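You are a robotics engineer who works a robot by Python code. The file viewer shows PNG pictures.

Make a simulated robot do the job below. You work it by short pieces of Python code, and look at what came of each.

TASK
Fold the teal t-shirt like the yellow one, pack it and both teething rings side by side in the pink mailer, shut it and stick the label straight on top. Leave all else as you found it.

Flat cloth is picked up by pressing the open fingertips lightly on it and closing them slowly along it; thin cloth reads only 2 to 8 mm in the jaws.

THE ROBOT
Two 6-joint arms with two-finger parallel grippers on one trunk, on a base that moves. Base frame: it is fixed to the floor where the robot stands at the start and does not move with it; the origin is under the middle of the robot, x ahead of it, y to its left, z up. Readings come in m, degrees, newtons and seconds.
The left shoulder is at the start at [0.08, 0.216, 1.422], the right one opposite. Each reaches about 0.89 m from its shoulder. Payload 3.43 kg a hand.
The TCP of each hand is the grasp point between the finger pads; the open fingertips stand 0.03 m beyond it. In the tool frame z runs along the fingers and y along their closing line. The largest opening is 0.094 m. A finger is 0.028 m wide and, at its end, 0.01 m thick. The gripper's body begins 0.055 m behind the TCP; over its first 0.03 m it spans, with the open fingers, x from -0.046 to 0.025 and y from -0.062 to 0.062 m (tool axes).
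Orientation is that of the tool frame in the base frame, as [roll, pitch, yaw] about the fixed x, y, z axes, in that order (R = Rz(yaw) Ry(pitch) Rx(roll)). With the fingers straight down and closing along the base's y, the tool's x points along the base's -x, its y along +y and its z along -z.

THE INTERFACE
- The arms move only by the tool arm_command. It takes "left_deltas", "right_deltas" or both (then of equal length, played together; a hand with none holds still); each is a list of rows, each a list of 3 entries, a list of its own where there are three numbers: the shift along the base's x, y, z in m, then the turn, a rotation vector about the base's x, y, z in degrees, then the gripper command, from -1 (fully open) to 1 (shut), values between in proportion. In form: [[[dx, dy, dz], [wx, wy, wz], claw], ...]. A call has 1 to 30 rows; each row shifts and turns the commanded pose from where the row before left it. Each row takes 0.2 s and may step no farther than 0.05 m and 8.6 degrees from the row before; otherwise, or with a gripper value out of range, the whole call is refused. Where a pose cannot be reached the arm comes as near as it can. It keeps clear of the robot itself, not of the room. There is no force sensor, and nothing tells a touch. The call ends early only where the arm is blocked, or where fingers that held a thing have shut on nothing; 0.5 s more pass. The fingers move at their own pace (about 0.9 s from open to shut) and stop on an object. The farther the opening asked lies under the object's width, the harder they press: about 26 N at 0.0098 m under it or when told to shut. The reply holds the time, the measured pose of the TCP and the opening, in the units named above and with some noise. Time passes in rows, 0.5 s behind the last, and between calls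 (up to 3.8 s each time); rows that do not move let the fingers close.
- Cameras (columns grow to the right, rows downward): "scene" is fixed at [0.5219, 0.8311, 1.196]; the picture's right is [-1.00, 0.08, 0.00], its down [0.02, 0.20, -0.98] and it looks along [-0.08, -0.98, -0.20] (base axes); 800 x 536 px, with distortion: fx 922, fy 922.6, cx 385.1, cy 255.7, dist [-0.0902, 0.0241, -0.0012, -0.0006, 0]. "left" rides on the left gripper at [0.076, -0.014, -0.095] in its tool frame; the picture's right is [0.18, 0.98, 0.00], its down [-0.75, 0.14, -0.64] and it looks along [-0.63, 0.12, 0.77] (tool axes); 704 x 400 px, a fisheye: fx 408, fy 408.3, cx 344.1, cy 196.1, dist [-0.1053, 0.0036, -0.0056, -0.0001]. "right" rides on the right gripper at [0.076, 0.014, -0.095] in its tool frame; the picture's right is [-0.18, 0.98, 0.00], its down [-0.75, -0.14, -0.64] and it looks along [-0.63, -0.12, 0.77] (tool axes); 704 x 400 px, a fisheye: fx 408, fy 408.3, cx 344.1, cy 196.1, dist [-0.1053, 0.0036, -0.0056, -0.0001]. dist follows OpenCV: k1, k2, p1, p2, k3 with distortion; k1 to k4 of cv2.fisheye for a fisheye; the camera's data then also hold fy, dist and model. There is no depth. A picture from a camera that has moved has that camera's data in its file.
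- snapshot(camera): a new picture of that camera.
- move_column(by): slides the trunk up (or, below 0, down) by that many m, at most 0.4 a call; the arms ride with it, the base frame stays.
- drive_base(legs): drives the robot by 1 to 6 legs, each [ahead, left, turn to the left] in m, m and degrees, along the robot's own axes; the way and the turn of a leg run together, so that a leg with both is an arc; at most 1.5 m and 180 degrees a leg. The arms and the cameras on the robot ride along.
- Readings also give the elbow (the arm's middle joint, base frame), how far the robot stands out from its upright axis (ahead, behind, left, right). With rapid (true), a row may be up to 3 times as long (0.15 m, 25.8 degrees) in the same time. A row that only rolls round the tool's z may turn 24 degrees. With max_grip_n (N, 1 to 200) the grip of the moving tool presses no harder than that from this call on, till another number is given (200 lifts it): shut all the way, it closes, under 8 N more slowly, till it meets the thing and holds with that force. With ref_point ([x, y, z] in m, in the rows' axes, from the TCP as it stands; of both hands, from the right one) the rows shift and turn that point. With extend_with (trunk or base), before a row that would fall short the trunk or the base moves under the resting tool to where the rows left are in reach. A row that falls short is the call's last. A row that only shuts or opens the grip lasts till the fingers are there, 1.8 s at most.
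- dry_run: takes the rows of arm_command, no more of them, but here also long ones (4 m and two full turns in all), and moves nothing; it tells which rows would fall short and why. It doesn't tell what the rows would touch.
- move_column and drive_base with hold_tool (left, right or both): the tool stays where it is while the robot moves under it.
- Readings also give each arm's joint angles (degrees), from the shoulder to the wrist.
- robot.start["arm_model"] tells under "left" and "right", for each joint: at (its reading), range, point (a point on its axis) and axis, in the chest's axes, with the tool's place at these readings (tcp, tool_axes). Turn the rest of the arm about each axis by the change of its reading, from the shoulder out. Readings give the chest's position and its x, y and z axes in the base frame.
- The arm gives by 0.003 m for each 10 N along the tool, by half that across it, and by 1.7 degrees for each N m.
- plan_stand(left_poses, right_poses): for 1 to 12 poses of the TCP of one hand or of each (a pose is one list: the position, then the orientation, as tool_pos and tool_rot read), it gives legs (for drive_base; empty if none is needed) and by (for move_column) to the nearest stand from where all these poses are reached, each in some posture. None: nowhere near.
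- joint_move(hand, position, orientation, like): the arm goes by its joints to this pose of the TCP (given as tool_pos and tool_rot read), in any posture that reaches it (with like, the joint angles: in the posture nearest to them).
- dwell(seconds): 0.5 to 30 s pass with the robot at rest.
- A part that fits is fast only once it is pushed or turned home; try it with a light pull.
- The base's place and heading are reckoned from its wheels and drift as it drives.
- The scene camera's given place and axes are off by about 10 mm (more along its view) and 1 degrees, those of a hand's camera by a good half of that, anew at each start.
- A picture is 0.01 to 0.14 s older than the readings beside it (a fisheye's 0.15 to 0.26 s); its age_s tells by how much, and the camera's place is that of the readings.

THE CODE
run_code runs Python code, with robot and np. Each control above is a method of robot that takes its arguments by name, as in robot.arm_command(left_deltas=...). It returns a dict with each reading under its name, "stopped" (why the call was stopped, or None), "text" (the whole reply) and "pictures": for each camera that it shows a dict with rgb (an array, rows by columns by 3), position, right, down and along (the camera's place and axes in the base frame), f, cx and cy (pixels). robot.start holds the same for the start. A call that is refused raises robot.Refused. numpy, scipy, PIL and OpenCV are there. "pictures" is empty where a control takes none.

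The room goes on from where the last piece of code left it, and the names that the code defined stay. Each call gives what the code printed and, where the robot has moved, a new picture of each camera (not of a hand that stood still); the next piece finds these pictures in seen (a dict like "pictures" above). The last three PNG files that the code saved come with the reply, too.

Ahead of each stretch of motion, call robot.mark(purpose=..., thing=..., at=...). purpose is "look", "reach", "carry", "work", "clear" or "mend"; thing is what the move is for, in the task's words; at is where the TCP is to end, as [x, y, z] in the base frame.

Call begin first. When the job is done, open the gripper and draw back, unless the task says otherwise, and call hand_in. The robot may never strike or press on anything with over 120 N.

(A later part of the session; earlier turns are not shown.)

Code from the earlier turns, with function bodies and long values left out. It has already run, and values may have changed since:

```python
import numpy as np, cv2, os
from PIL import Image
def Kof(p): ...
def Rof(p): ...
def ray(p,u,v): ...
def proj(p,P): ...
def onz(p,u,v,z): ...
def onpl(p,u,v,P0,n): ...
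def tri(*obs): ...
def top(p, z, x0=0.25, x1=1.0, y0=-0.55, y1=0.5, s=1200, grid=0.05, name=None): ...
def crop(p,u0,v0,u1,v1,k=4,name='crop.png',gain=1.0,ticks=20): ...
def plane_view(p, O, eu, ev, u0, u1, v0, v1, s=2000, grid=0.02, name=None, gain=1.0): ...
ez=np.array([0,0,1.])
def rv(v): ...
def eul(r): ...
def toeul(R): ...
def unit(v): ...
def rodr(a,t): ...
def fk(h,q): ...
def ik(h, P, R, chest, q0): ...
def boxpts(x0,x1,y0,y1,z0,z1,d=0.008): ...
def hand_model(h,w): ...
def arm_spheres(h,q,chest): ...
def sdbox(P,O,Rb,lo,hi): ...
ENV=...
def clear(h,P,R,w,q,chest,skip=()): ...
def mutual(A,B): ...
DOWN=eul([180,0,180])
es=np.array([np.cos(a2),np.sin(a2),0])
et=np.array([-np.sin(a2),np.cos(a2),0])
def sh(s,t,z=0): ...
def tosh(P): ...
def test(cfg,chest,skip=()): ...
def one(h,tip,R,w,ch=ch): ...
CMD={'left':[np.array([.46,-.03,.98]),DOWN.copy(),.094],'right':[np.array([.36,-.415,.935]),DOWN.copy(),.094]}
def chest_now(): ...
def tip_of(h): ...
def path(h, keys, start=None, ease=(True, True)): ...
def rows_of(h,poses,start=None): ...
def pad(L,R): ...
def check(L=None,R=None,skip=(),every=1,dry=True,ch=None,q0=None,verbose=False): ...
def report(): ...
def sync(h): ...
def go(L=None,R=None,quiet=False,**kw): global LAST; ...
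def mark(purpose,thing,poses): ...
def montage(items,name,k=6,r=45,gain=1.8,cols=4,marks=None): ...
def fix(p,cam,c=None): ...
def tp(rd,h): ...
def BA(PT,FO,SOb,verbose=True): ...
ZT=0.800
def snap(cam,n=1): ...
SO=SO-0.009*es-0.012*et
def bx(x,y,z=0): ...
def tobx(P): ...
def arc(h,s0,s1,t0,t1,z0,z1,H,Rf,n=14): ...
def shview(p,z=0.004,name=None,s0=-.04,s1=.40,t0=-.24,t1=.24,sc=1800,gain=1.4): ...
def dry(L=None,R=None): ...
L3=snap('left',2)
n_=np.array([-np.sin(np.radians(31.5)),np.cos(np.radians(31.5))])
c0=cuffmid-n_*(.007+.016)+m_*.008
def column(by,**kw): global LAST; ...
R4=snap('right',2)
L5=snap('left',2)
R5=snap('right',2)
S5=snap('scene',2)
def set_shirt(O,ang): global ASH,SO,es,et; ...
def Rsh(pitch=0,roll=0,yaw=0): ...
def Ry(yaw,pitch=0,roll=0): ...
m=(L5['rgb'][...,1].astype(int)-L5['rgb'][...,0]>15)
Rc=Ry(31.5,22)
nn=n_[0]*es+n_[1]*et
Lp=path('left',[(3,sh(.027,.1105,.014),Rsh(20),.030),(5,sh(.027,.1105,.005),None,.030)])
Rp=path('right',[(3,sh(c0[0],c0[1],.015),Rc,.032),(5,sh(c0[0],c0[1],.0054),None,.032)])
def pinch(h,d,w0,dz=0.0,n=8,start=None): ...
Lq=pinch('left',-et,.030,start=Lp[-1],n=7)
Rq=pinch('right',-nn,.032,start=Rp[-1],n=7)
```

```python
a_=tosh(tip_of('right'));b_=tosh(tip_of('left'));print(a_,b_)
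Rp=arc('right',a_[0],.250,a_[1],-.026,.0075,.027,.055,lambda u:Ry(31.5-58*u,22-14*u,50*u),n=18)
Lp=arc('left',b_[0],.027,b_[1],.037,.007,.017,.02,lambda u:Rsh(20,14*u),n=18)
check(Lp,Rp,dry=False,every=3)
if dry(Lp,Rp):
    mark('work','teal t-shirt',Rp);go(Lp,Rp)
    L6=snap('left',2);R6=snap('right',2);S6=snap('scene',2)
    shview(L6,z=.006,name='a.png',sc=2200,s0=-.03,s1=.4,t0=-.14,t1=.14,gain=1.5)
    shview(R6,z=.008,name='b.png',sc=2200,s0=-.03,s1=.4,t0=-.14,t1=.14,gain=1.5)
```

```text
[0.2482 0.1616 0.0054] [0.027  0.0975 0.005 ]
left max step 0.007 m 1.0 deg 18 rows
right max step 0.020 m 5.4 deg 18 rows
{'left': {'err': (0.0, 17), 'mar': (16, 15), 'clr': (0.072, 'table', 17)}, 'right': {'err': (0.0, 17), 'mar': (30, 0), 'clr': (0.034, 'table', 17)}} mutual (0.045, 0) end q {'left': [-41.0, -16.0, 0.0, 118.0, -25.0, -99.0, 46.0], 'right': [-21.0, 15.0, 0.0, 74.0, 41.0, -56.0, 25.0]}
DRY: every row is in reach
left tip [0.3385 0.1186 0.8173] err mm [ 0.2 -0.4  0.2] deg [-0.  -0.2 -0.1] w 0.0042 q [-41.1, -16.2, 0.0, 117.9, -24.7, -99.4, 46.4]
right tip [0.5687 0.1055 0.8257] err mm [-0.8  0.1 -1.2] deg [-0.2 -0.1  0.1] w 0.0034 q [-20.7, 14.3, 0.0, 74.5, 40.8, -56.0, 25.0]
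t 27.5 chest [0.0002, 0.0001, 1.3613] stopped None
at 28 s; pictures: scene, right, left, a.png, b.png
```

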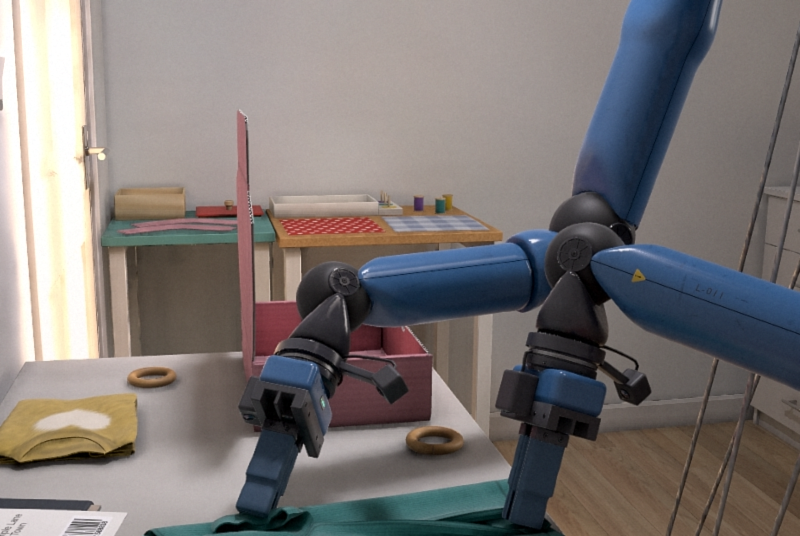

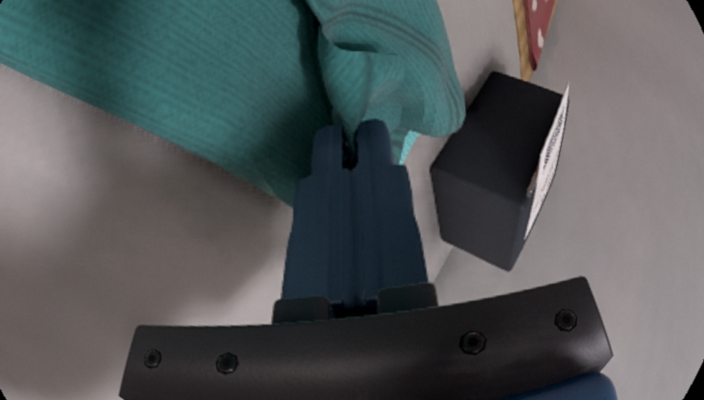

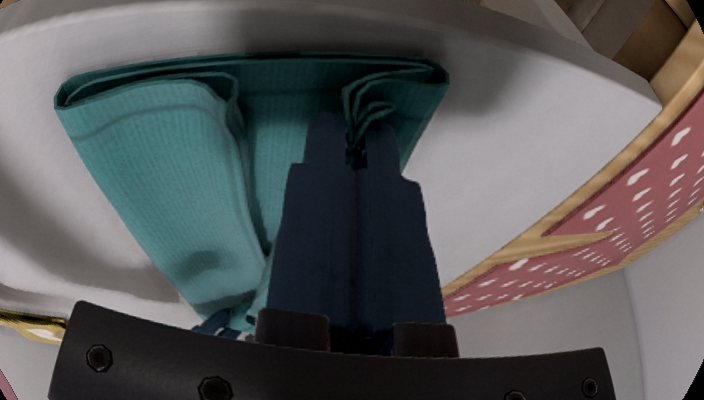

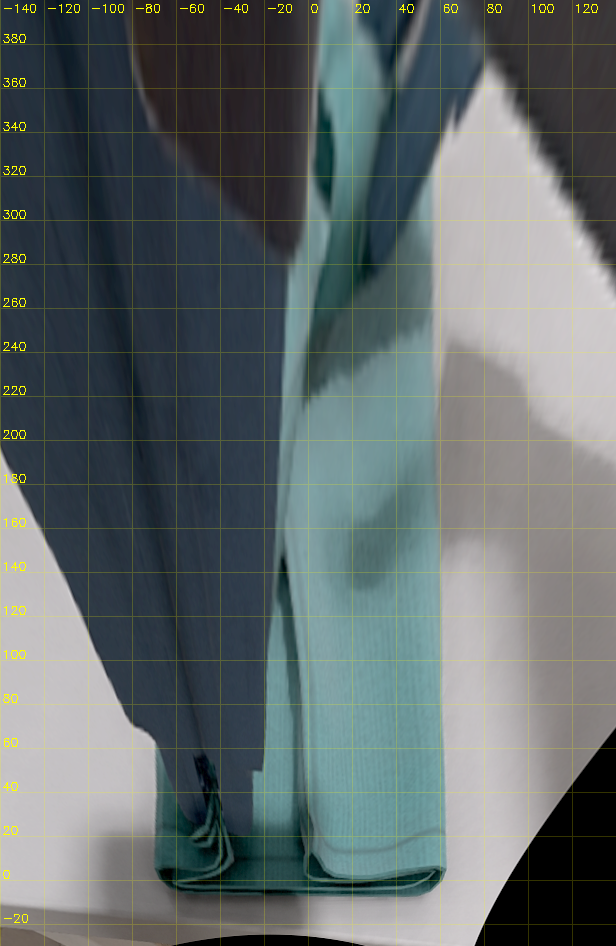

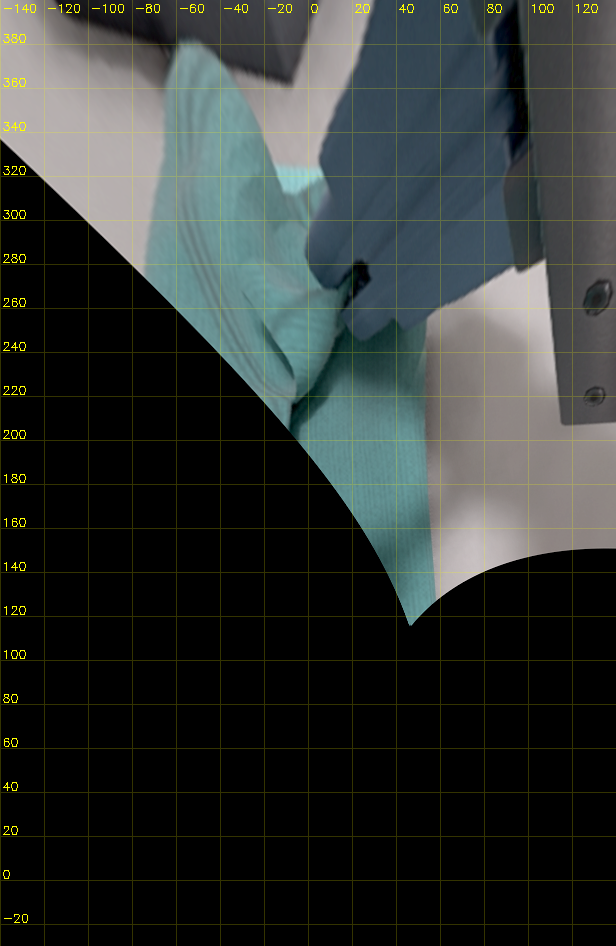

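```python
nm=-0.52*es-0.85*et
t0=tip_of('right')
Rp=path('right',[(2,t0+.004*ez,Ry(-26.5,8,46),.016),(4,t0+.007*ez+.003*nm,Ry(-26,8,38),.028),(8,t0+.002*ez+.012*nm,Ry(-24,8,15),.046)])
Lp=path('left',[(2,sh(.027,.035,.018),Rsh(20,12),.020),(3,sh(.027,.032,.018),Rsh(20,10),.020),(6,sh(.027,.006,.02),Rsh(18,0),.022),(8,sh(.03,-.003,.035),Rsh(18,-5),.028)])
check(Lp,Rp,dry=False,every=3)
if dry(Lp,Rp):
    mark('clear','teal t-shirt',Rp);go(Lp,Rp)
    L7=snap('left',2);R7=snap('right',2);S7=snap('scene',2)
    shview(R7,z=.012,name='b.png',sc=3200,s0=.14,s1=.4,t0=-.14,t1=.14,gain=1.5)
```

```text
left max step 0.009 m 3.8 deg 8 rows
right max step 0.003 m 7.0 deg 8 rows
{'left': {'err': (0.0, 7), 'mar': (16, 0), 'clr': (0.074, 'table', 0)}, 'right': {'err': (0.0, 7), 'mar': (34, 7), 'clr': (0.039, 'table', 0)}} mutual (0.055, 7) end q {'left': [-34.0, -19.0, 0.0, 125.0, -10.0, -90.0, 46.0], 'right': [-30.0, 26.0, 0.0, 71.0, 6.0, -81.0, 43.0]}
DRY: every row is in reach
left tip [0.3495 0.0804 0.8349] err mm [-0.2 -0.3 -0.1] deg [ 0.1  0.1 -0.1] w 0.0281 q [-34.2, -18.6, 0.0, 124.5, -9.7, -90.0, 46.0]
right tip [0.5648 0.0935 0.8282] err mm [-0.6 -0.8 -0.8] deg [0.1 0.3 0.5] w 0.0464 q [-30.1, 25.8, 0.0, 71.2, 6.1, -81.2, 42.2]
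t 31.1 chest [0.0002, -0.0002, 1.3613] stopped None
at 31 s; pictures: scene, right, left, b.png
```

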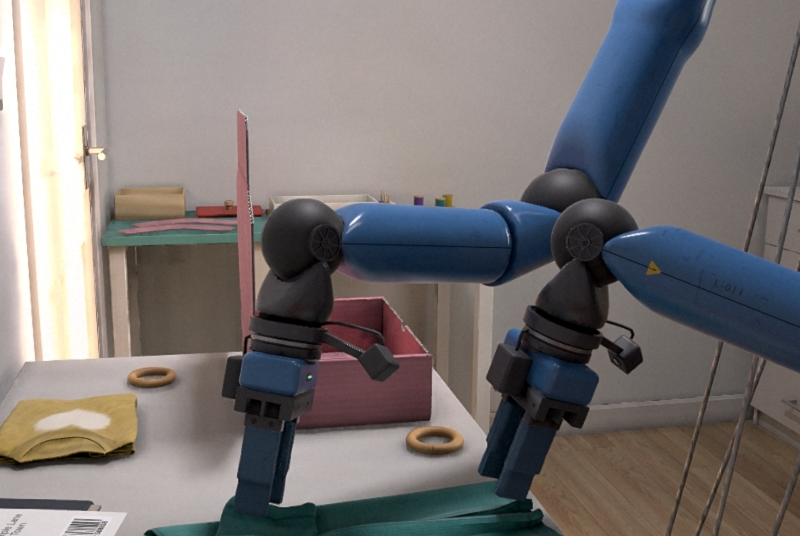

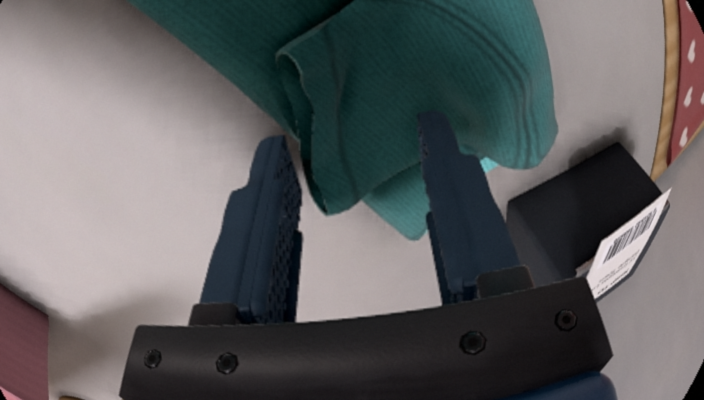

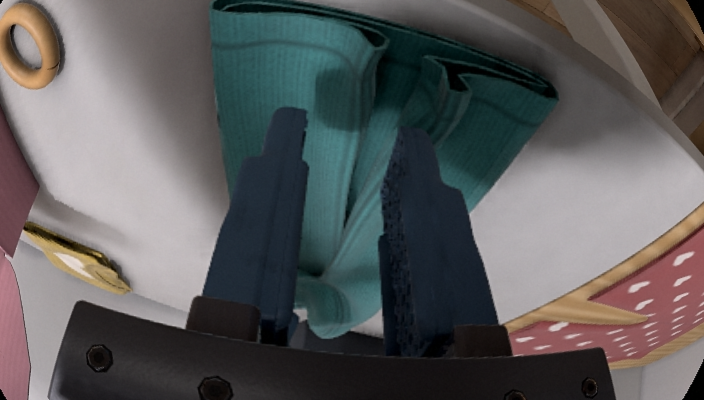

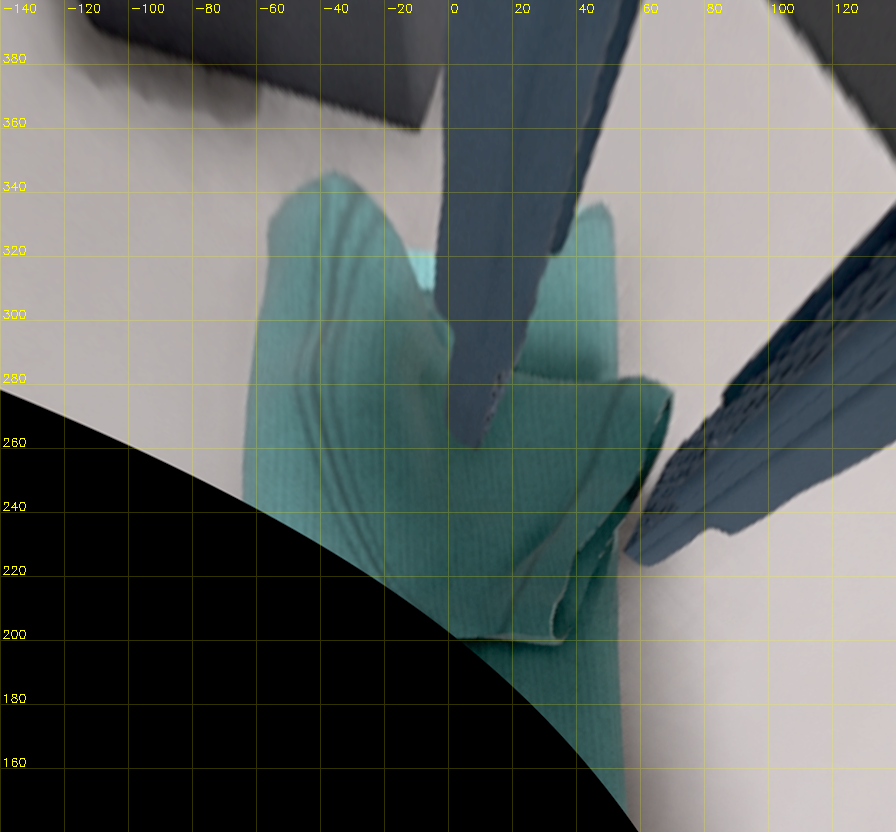

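```python
i1=crop(R7,490,130,690,310,k=4,name=None,gain=1.3);i2=crop(R6,420,70,600,280,k=4,name=None,gain=1.3)
Image.fromarray(np.hstack([np.pad(i1,((0,120),(0,0),(0,0))),i2])).save('a.png')
crop(S7,130,480,570,536,k=3,name='b.png',gain=1.6)
print('label near-left',tri((L3,299.5,322),(R7,671,189),(R6,569,84),(R4,599,266)))
print('label near-right',tri((S7,126.5,512.5),(R7,600,240)),tri((S7,126.5,512.5),(R6,538,170)))
print('left shoulder cone',tosh(tri((R7,535,168),(L7,325,338))[0]),'right shoulder',tosh(onz(R7,417,239,ZT+.01)))
print('hem L,R',tosh(onz(L7,557,97,ZT+.005)),tosh(onz(L7,211,5,ZT+.005)))
```

```text
label near-left (array([0.6646, 0.2682, 0.8738]), [0.0019, 0.0005, 0.0006, 0.0012])
label near-right (array([0.6569, 0.1914, 0.8737]), [0.0016, 0.0016]) (array([0.6594, 0.1848, 0.8739]), [0.0018, 0.0018])
left shoulder cone [0.3126 0.0262 0.0342] right shoulder [ 0.3389 -0.0484  0.01  ]
hem L,R [0.0032 0.0706 0.005 ] [ 0.0013 -0.061   0.005 ]
at 31 s; pictures: a.png, b.png
```

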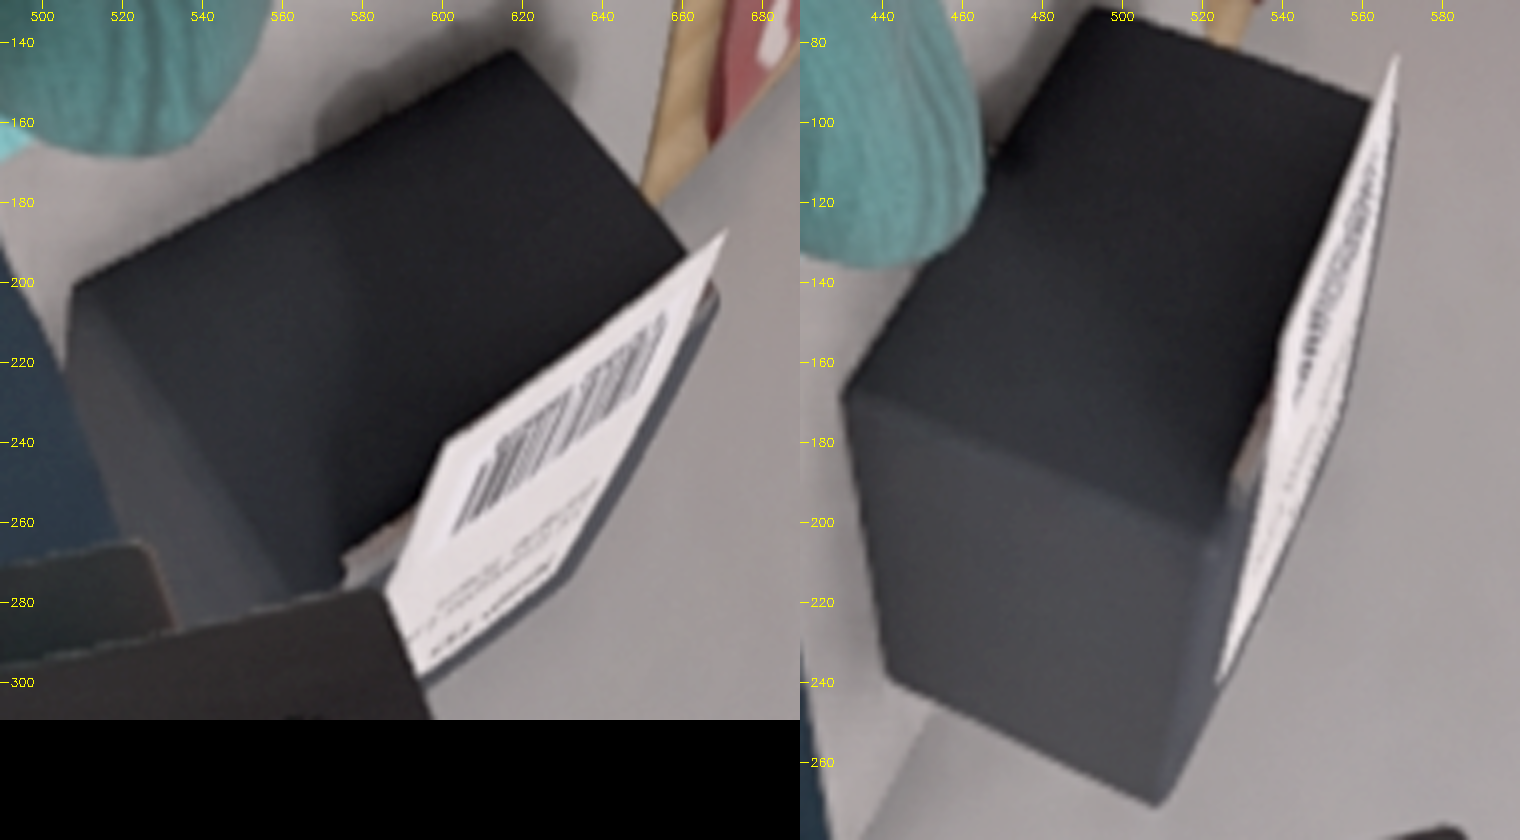

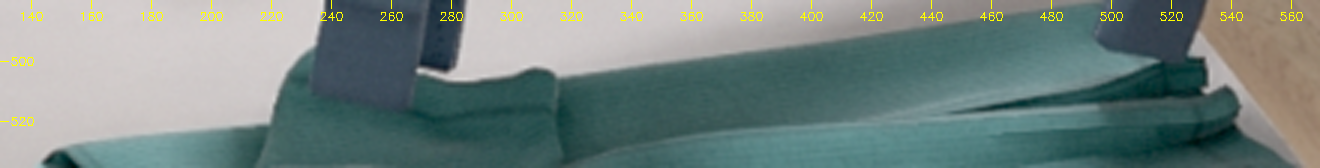

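```python
ENV['printer']=(np.array([0.69,0.17,ZT]),rv([0,0,-5.3]),[0,0,0],[.11,.118,.073])
ENV['label']=(np.array([0.657,0.190,ZT]),rv([0,0,-5.3]),[0,0,.073],[.12,.08,.075])
def Rh(pitch,roll=26): return rv([0,0,ASH])@rv([0,-pitch,0])@rv([roll,0,0])@rv([0,0,90])@DOWN
Rp=path('right',[(4,sh(.25,-.04,.06),Ry(-2,6,12),.046),(10,sh(.28,-.015,.065),rv([0,0,ASH])@rv([19,0,0])@rv([0,0,42])@DOWN,.044),(18,sh(.298,.006,.035),Rh(-4.5),.044)])
Lp=path('left',[(6,sh(.03,.07,.07),Rsh(16,-8,-10),.04),(14,sh(.05,.17,.09),Ry(-50,20,0),.06)])
check(Lp,Rp,dry=False,every=3)
st_=(sh(.278,.006,.011)-.03*Rh(-4.5)[:,2],Rh(-4.5),0)
Fp=arc('right',.278,.062,.006,.006,.011,.04,.07,lambda u:Rh(-4.5+66*u),n=16)
check([Lp[-1]]*16,Fp,dry=False,every=3)
print(robot.dry_run(right_deltas=rows_of('right',Rp[1::2]+Fp),left_deltas=rows_of('left',pad(Lp,Rp)[0][1::2]+[Lp[-1]]*16))['text'])
```

```text
left max step 0.017 m 6.4 deg 18 rows
right max step 0.010 m 7.9 deg 18 rows
{'left': {'err': (0.0, 17), 'mar': (10, 6), 'clr': (0.106, 'table', 0)}, 'right': {'err': (0.0133, 17), 'mar': (10, 15), 'clr': (0.036, 'label', 17)}} mutual (0.063, 0) end q {'left': [25.0, -21.0, 0.0, 136.0, 18.0, -105.0, -56.0], 'right': [-25.0, 57.0, 0.0, 12.0, 28.0, -68.0, -86.0]}
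left max step 0.188 m 50.2 deg 16 rows
right max step 0.054 m 112.6 deg 16 rows
{'left': {'err': (0.0, 15), 'mar': (10, 0), 'clr': (0.161, 'table', 0)}, 'right': {'err': (0.0001, 0), 'mar': (10, 0), 'clr': (0.02, 'table', 15)}} mutual (0.128, 12) end q {'left': [25.0, -21.0, 0.0, 136.0, 18.0, -105.0, -56.0], 'right': [-51.0, -20.0, 0.0, 105.0, -23.0, -22.0, -51.0]}
right hand would fall short: row 8, 9 (row 8: the arm is stretched; short by 0.01 m and 9.0 degrees; another posture of the arm reaches the last pose; with extend_with the robot looks for a place from which the rows are in reach)
at 31 s; pictures: scene
```

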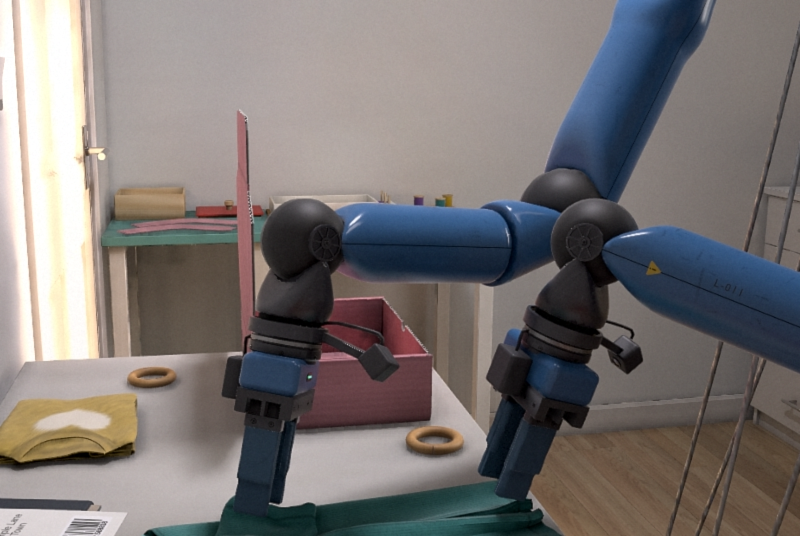

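```python
Rp=path('right',[(4,sh(.25,-.04,.07),Ry(-2,6,12),.046),(10,sh(.28,-.015,.10),rv([0,0,ASH])@rv([19,0,0])@rv([0,0,42])@DOWN,.044),(17,sh(.298,.006,.108),Rh(-4.5),.044)])
Lp=path('left',[(6,sh(.06,.07,.08),Rsh(18,-8,-14),.04),(17,sh(.14,.165,.115),Ry(-65,25,-8),.06)])
check(Lp,Rp,dry=False,every=3)
check([Lp[-1]]*16,Fp,dry=False,every=3,ch=(0,0,1.2913,0))
if dry(Lp,Rp):
    mark('reach','teal t-shirt',Rp);go(Lp,Rp)
    robot.mark(purpose='reach',thing='teal t-shirt',at=[float(x) for x in CMD['right'][0]-0.07*ez]);column(-0.07)
    L8=snap('left',2);R8=snap('right',2);S8=snap('scene',2)
    shview(R8,z=.005,name='a.png',sc=3200,s0=.14,s1=.4,t0=-.12,t1=.12,gain=1.5)
    shview(L8,z=.008,name='b.png',sc=2200,s0=-.03,s1=.4,t0=-.14,t1=.14,gain=1.5)
```

```text
left max step 0.019 m 5.7 deg 17 rows
right max step 0.013 m 8.3 deg 17 rows
{'left': {'err': (0.0, 16), 'mar': (-4, 16), 'clr': (0.107, 'table', 0)}, 'right': {'err': (0.0, 16), 'mar': (22, 6), 'clr': (0.047, 'label', 16)}} mutual (0.063, 0) end q {'left': [26.0, 1.0, 0.0, 119.0, 30.0, -119.0, -62.0], 'right': [-25.0, 53.0, 0.0, 34.0, 26.0, -86.0, -78.0]}
left max step 0.228 m 64.6 deg 16 rows
right max step 0.054 m 112.6 deg 16 rows
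{'left': {'err': (0.0, 15), 'mar': (-15, 0), 'clr': (0.129, 'table', 0)}, 'right': {'err': (0.0, 15), 'mar': (22, 3), 'clr': (0.02, 'table', 15)}} mutual (0.124, 9) end q {'left': [26.0, 7.0, 0.0, 126.0, 35.0, -130.0, -53.0], 'right': [-51.0, -21.0, 0.0, 118.0, -15.0, -33.0, -60.0]}
DRY: left hand would fall short: row 15, 16, 17 (row 15: joint 5 at its end (1 is at the shoulder); short by 0.003 m and 1.0 degrees; the last pose is in reach with the trunk moved by 0.05 m; with extend_with the robot looks for a place from which the rows are in reach)
at 31 s; pictures: scene
```

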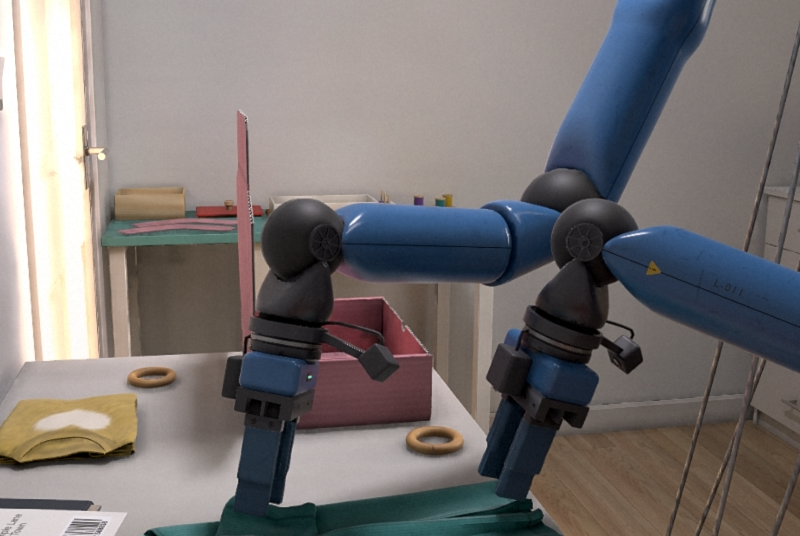

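```python
Lp=path('left',[(6,sh(.06,.07,.08),Rsh(20,-5,-14),.04),(17,sh(.14,.165,.115),Ry(-65,22,12),.06)])
check(Lp,Rp,dry=False,every=3)
if dry(Lp,Rp):
    mark('reach','teal t-shirt',Rp);go(Lp,Rp)
    robot.mark(purpose='reach',thing='teal t-shirt',at=[float(x) for x in CMD['right'][0]-0.07*ez]);column(-0.07)
    L8=snap('left',2);R8=snap('right',2);S8=snap('scene',2)
    shview(R8,z=.005,name='a.png',sc=3200,s0=.14,s1=.4,t0=-.12,t1=.12,gain=1.5)
    shview(L8,z=.008,name='b.png',sc=2200,s0=-.03,s1=.4,t0=-.14,t1=.14,gain=1.5)
```

```text
left max step 0.019 m 6.1 deg 17 rows
right max step 0.013 m 8.3 deg 17 rows
{'left': {'err': (0.0, 16), 'mar': (12, 6), 'clr': (0.107, 'table', 0)}, 'right': {'err': (0.0, 16), 'mar': (22, 6), 'clr': (0.047, 'label', 16)}} mutual (0.063, 0) end q {'left': [21.0, -9.0, 0.0, 130.0, 18.0, -102.0, -69.0], 'right': [-25.0, 53.0, 0.0, 34.0, 26.0, -86.0, -78.0]}
DRY: every row is in reach
left tip [0.421  0.2681 0.9146] err mm [-0.2 -0.1 -0.5] deg [-0.2 -0.3 -0.3] w 0.0601 q [21.0, -9.7, 0.0, 130.2, 18.6, -101.9, -69.4]
right tip [0.6089 0.1465 0.9075] err mm [-0.7 -0.5 -0.5] deg [ 0.1 -0.2  0.1] w 0.0435 q [-25.0, 52.4, 0.0, 35.1, 26.4, -86.0, -78.0]
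t 35.3 chest [0.0003, 0.0, 1.3613] stopped None
left tip [0.4213 0.2685 0.845 ] err mm [0. 0. 0.] deg [0. 0. 0.] w 0.0601 q [21.0, -9.6, 0.0, 130.1, 18.6, -101.9, -69.4]
right tip [0.6092 0.147  0.8374] err mm [0. 0. 0.] deg [0. 0. 0.] w 0.0435 q [-25.1, 52.7, 0.0, 34.3, 26.4, -85.7, -78.1]
t 36.7 chest [0.0004, 0.0001, 1.2915] stopped None
at 37 s; pictures: scene, right, left, a.png, b.png
```

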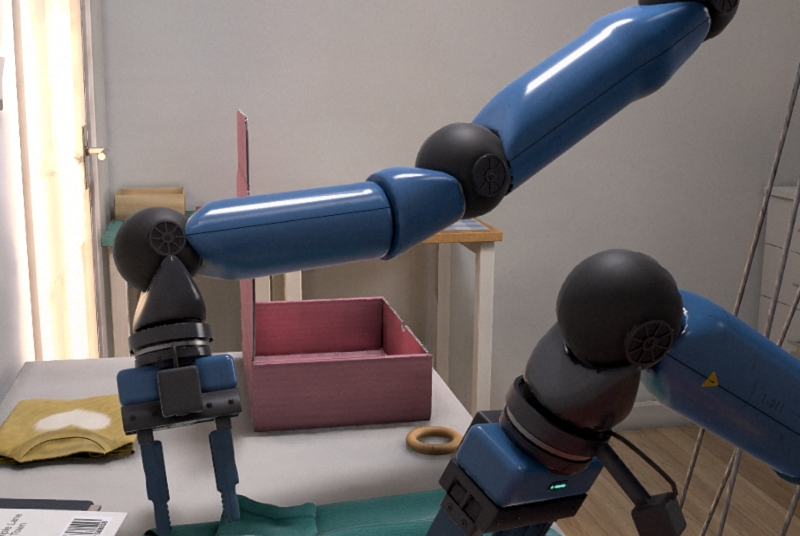

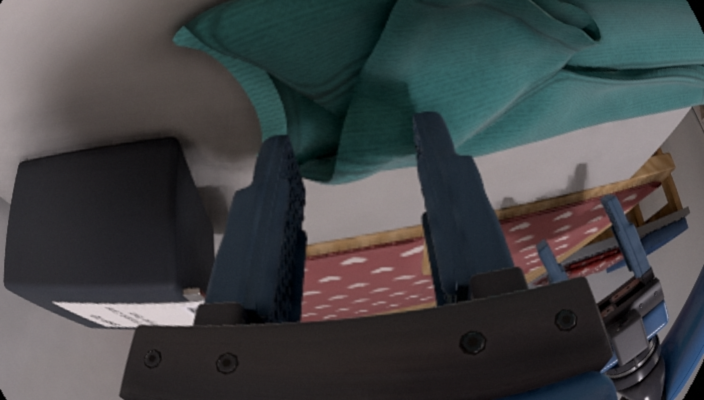

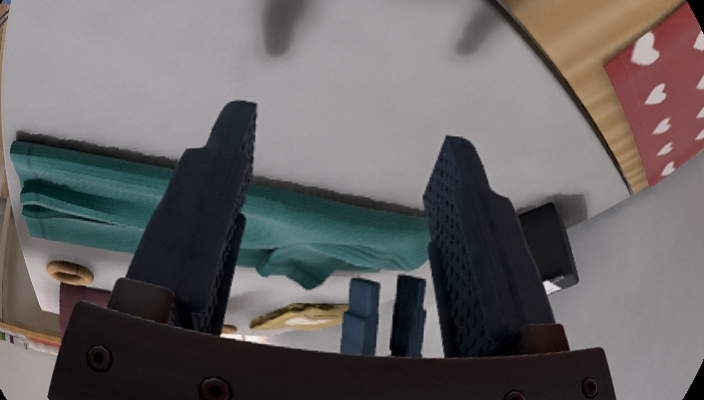

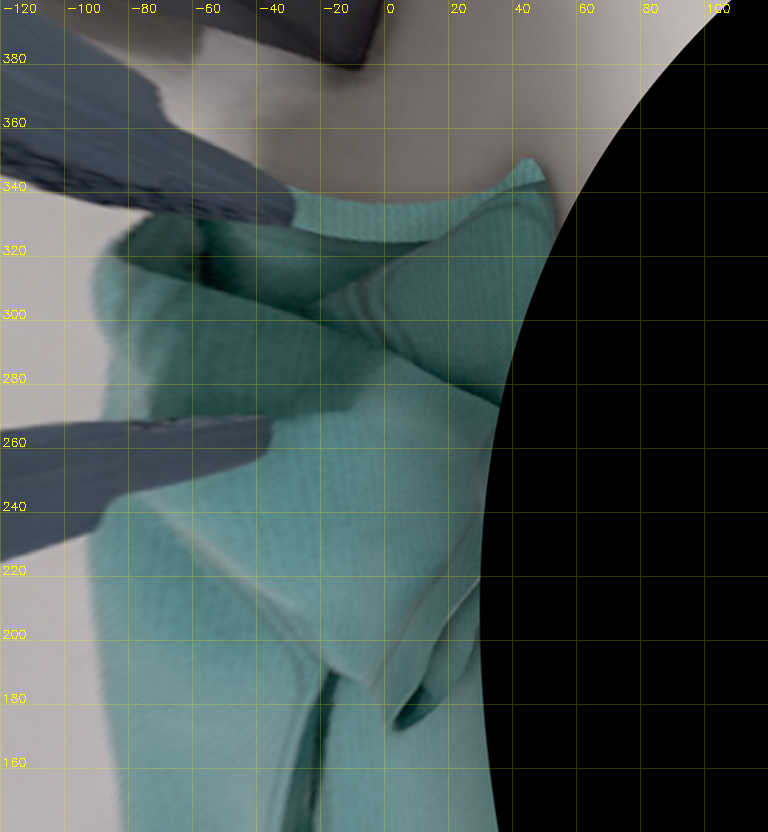

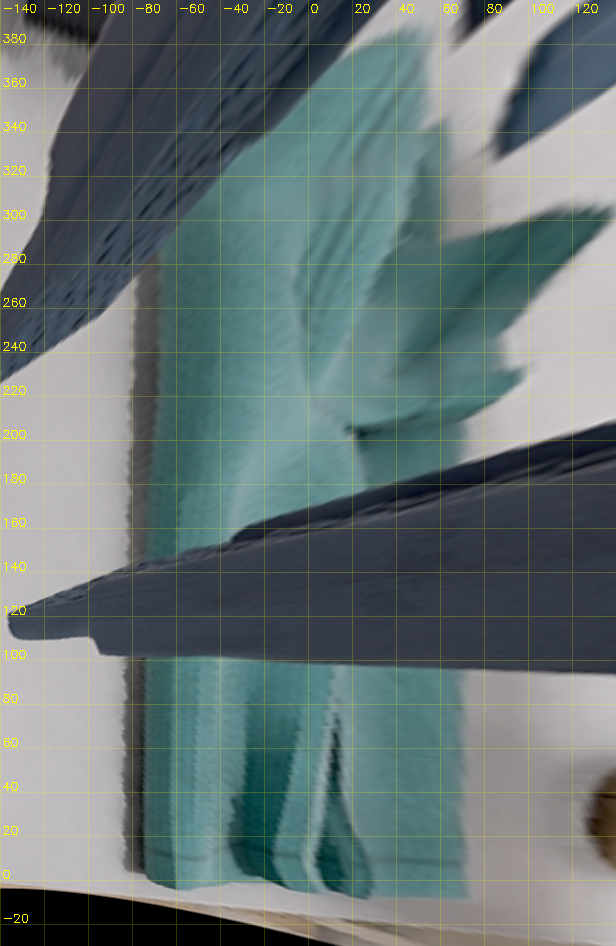

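```python
Rp=path('right',[(4,sh(.298,.005,.016),Rh(-4.5),.046),(6,sh(.298,.005,.0078),None,.046)])
Rq=pinch('right',-es,.046,start=Rp[-1],n=10)
Rq=[(p-ez*0.0008*min(1,i/8),r,w) for i,(p,r,w) in enumerate(Rq)]
if dry(None,Rp+Rq):
    mark('reach','teal t-shirt',Rq);go(None,Rp+[Rp[-1]]+Rq)
    L9=snap('left',2);crop(L9,230,190,470,360,k=5,name='a.png',gain=1.5)
```

```text
DRY: every row is in reach
left tip [0.4208 0.2685 0.8448] err mm [-0.6 -0.1 -0.2] deg [ 0.  -0.1  0. ] w 0.0601 q [21.0, -9.7, 0.0, 130.1, 18.5, -101.8, -69.5]
right tip [0.5914 0.1418 0.8107] err mm [2.1 0.4 3.7] deg [-0.2 -0.3  0.4] w 0.0069 q [-25.4, 47.7, 0.0, 39.3, 26.1, -85.5, -78.0]
t 41.1 chest [-0.0004, 0.0, 1.2916] stopped None
at 41 s; pictures: scene, right, a.png
```

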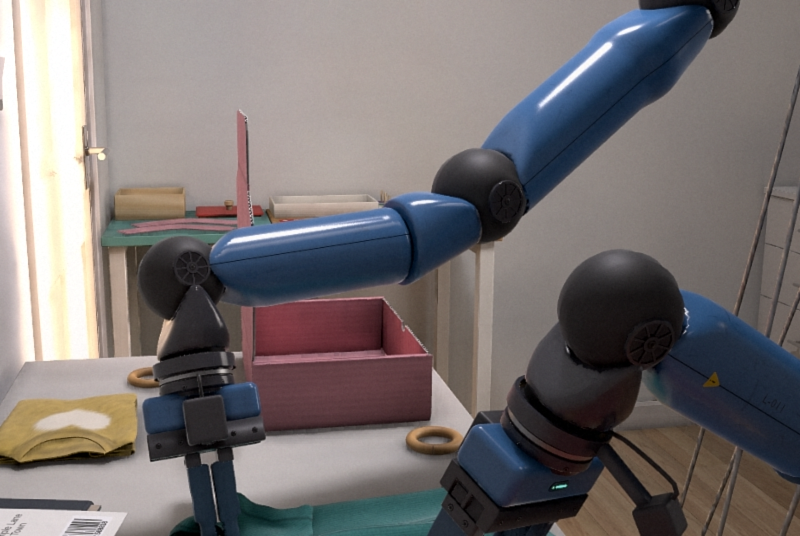

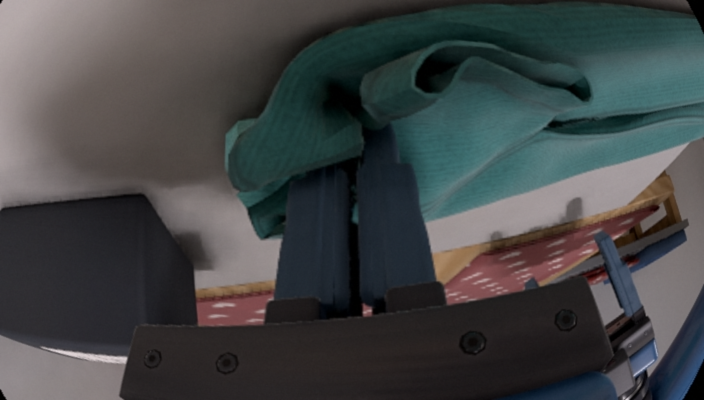

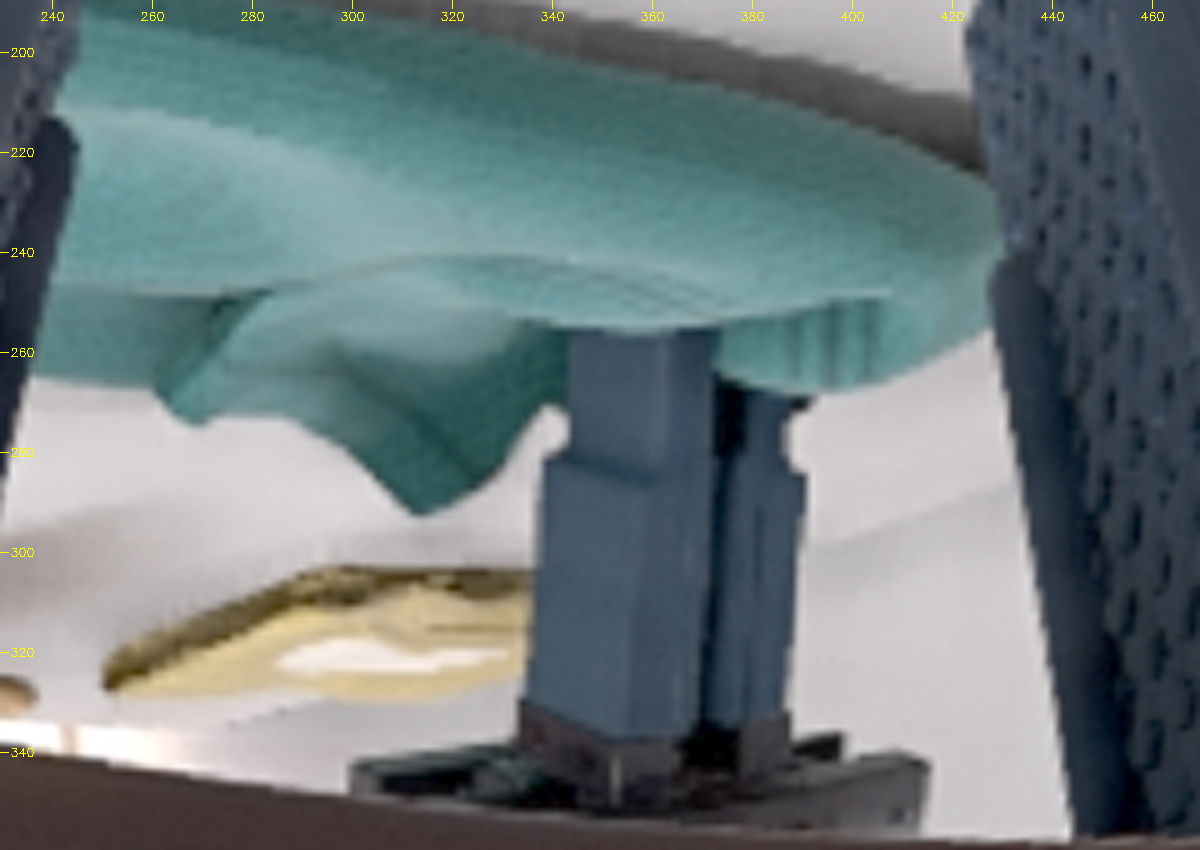

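```python
Fp=arc('right',.277,.062,.005,.005,.009,.04,.072,lambda u:Rh(-4.5+64*u,26),n=18)
check(None,Fp,dry=False,every=3)
if dry(None,Fp):
    mark('work','teal t-shirt',Fp);go(None,Fp[:11])
    L10=snap('left',2);Image.fromarray(L10['rgb'][::-1,::-1]).resize((1408,800)).save('a.png')
```

```text
right max step 0.023 m 4.7 deg 18 rows
{'left': {'err': (0.0, 17), 'mar': (13, 0), 'clr': (0.1, 'table', 0)}, 'right': {'err': (0.0, 17), 'mar': (22, 6), 'clr': (0.023, 'table', 17)}} mutual (0.126, 12) end q {'left': [21.0, -9.0, 0.0, 130.0, 18.0, -102.0, -69.0], 'right': [-50.0, -21.0, 0.0, 119.0, -12.0, -36.0, -62.0]}
DRY: every row is in reach
left tip [0.4211 0.2684 0.8444] err mm [-0.2 -0.1 -0.6] deg [0. 0. 0.] w 0.0601 q [21.0, -9.7, 0.0, 130.2, 18.5, -101.8, -69.4]
right tip [0.4445 0.1095 0.8947] err mm [ 0.4 -0.  -0.2] deg [-0.3  0.4 -0.1] w 0.0063 q [-37.0, 0.4, 0.0, 121.3, 10.1, -79.3, -72.1]
t 43.9 chest [0.0008, 0.0004, 1.2915] stopped None
at 44 s; pictures: scene, right, a.png
```

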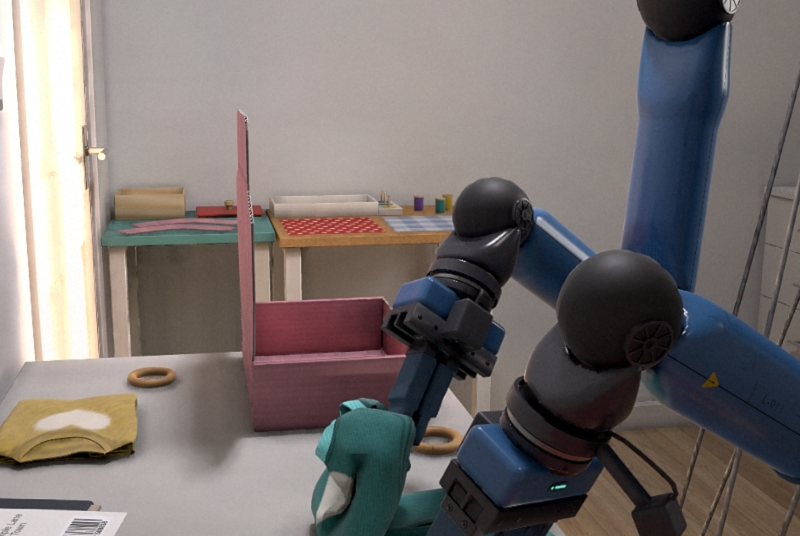

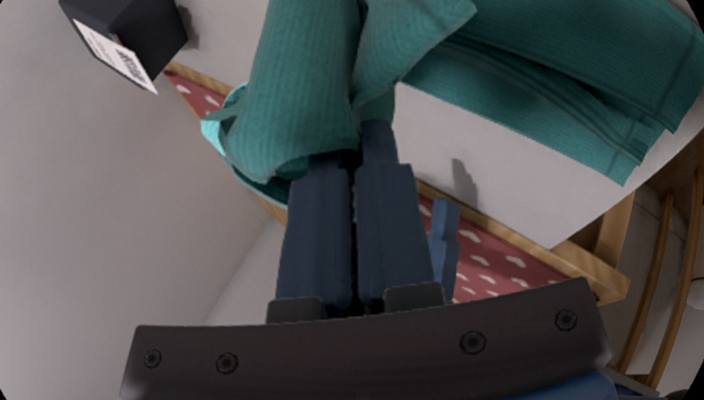

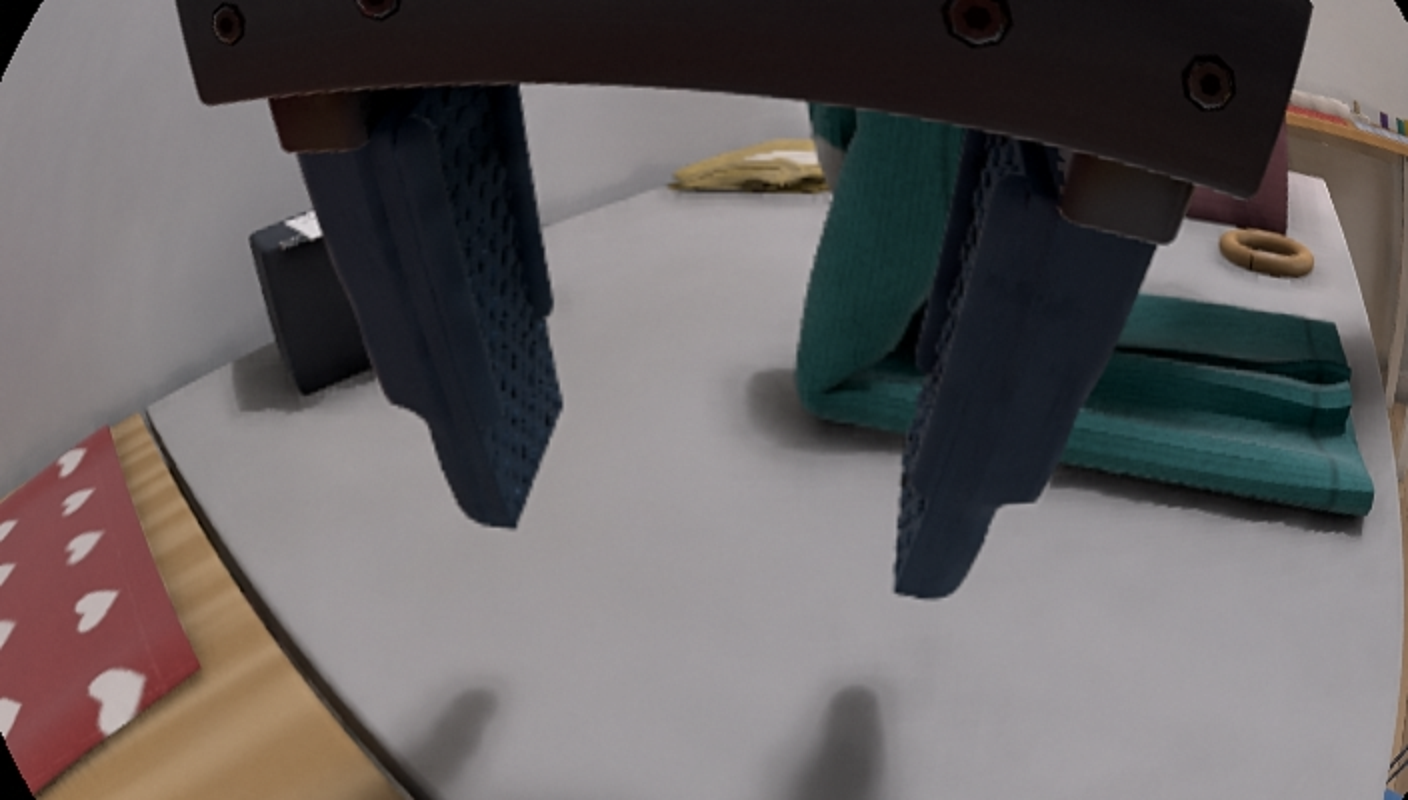

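```python
print('fold',tosh(onz(L10,303.5,200,ZT+.008)),'hem',tosh(onz(L10,20,143,ZT+.002)))
go(None,Fp[11:])
L11=snap('left',2);R11=snap('right',2);S11=snap('scene',2);Image.fromarray(L11['rgb'][::-1,::-1]).resize((1408,800)).save('a.png')
crop(S11,280,400,560,536,k=5,name='b.png',gain=1.6)
```

```text
fold [0.1836 0.0652 0.008 ] hem [0.0024 0.0626 0.002 ]
left tip [0.4207 0.2682 0.8448] err mm [-0.7 -0.4 -0.2] deg [ 0.  -0.1  0. ] w 0.0601 q [21.0, -9.7, 0.0, 130.2, 18.5, -101.8, -69.4]
right tip [0.3793 0.095  0.8397] err mm [ 0.  -0.2 -0.3] deg [-0.3 -0.1 -0.2] w 0.0044 q [-50.2, -21.1, 0.0, 119.1, -13.0, -36.3, -61.3]
t 45.8 chest [0.0001, -0.0001, 1.2915] stopped None
at 46 s; pictures: scene, right, a.png, b.png
```

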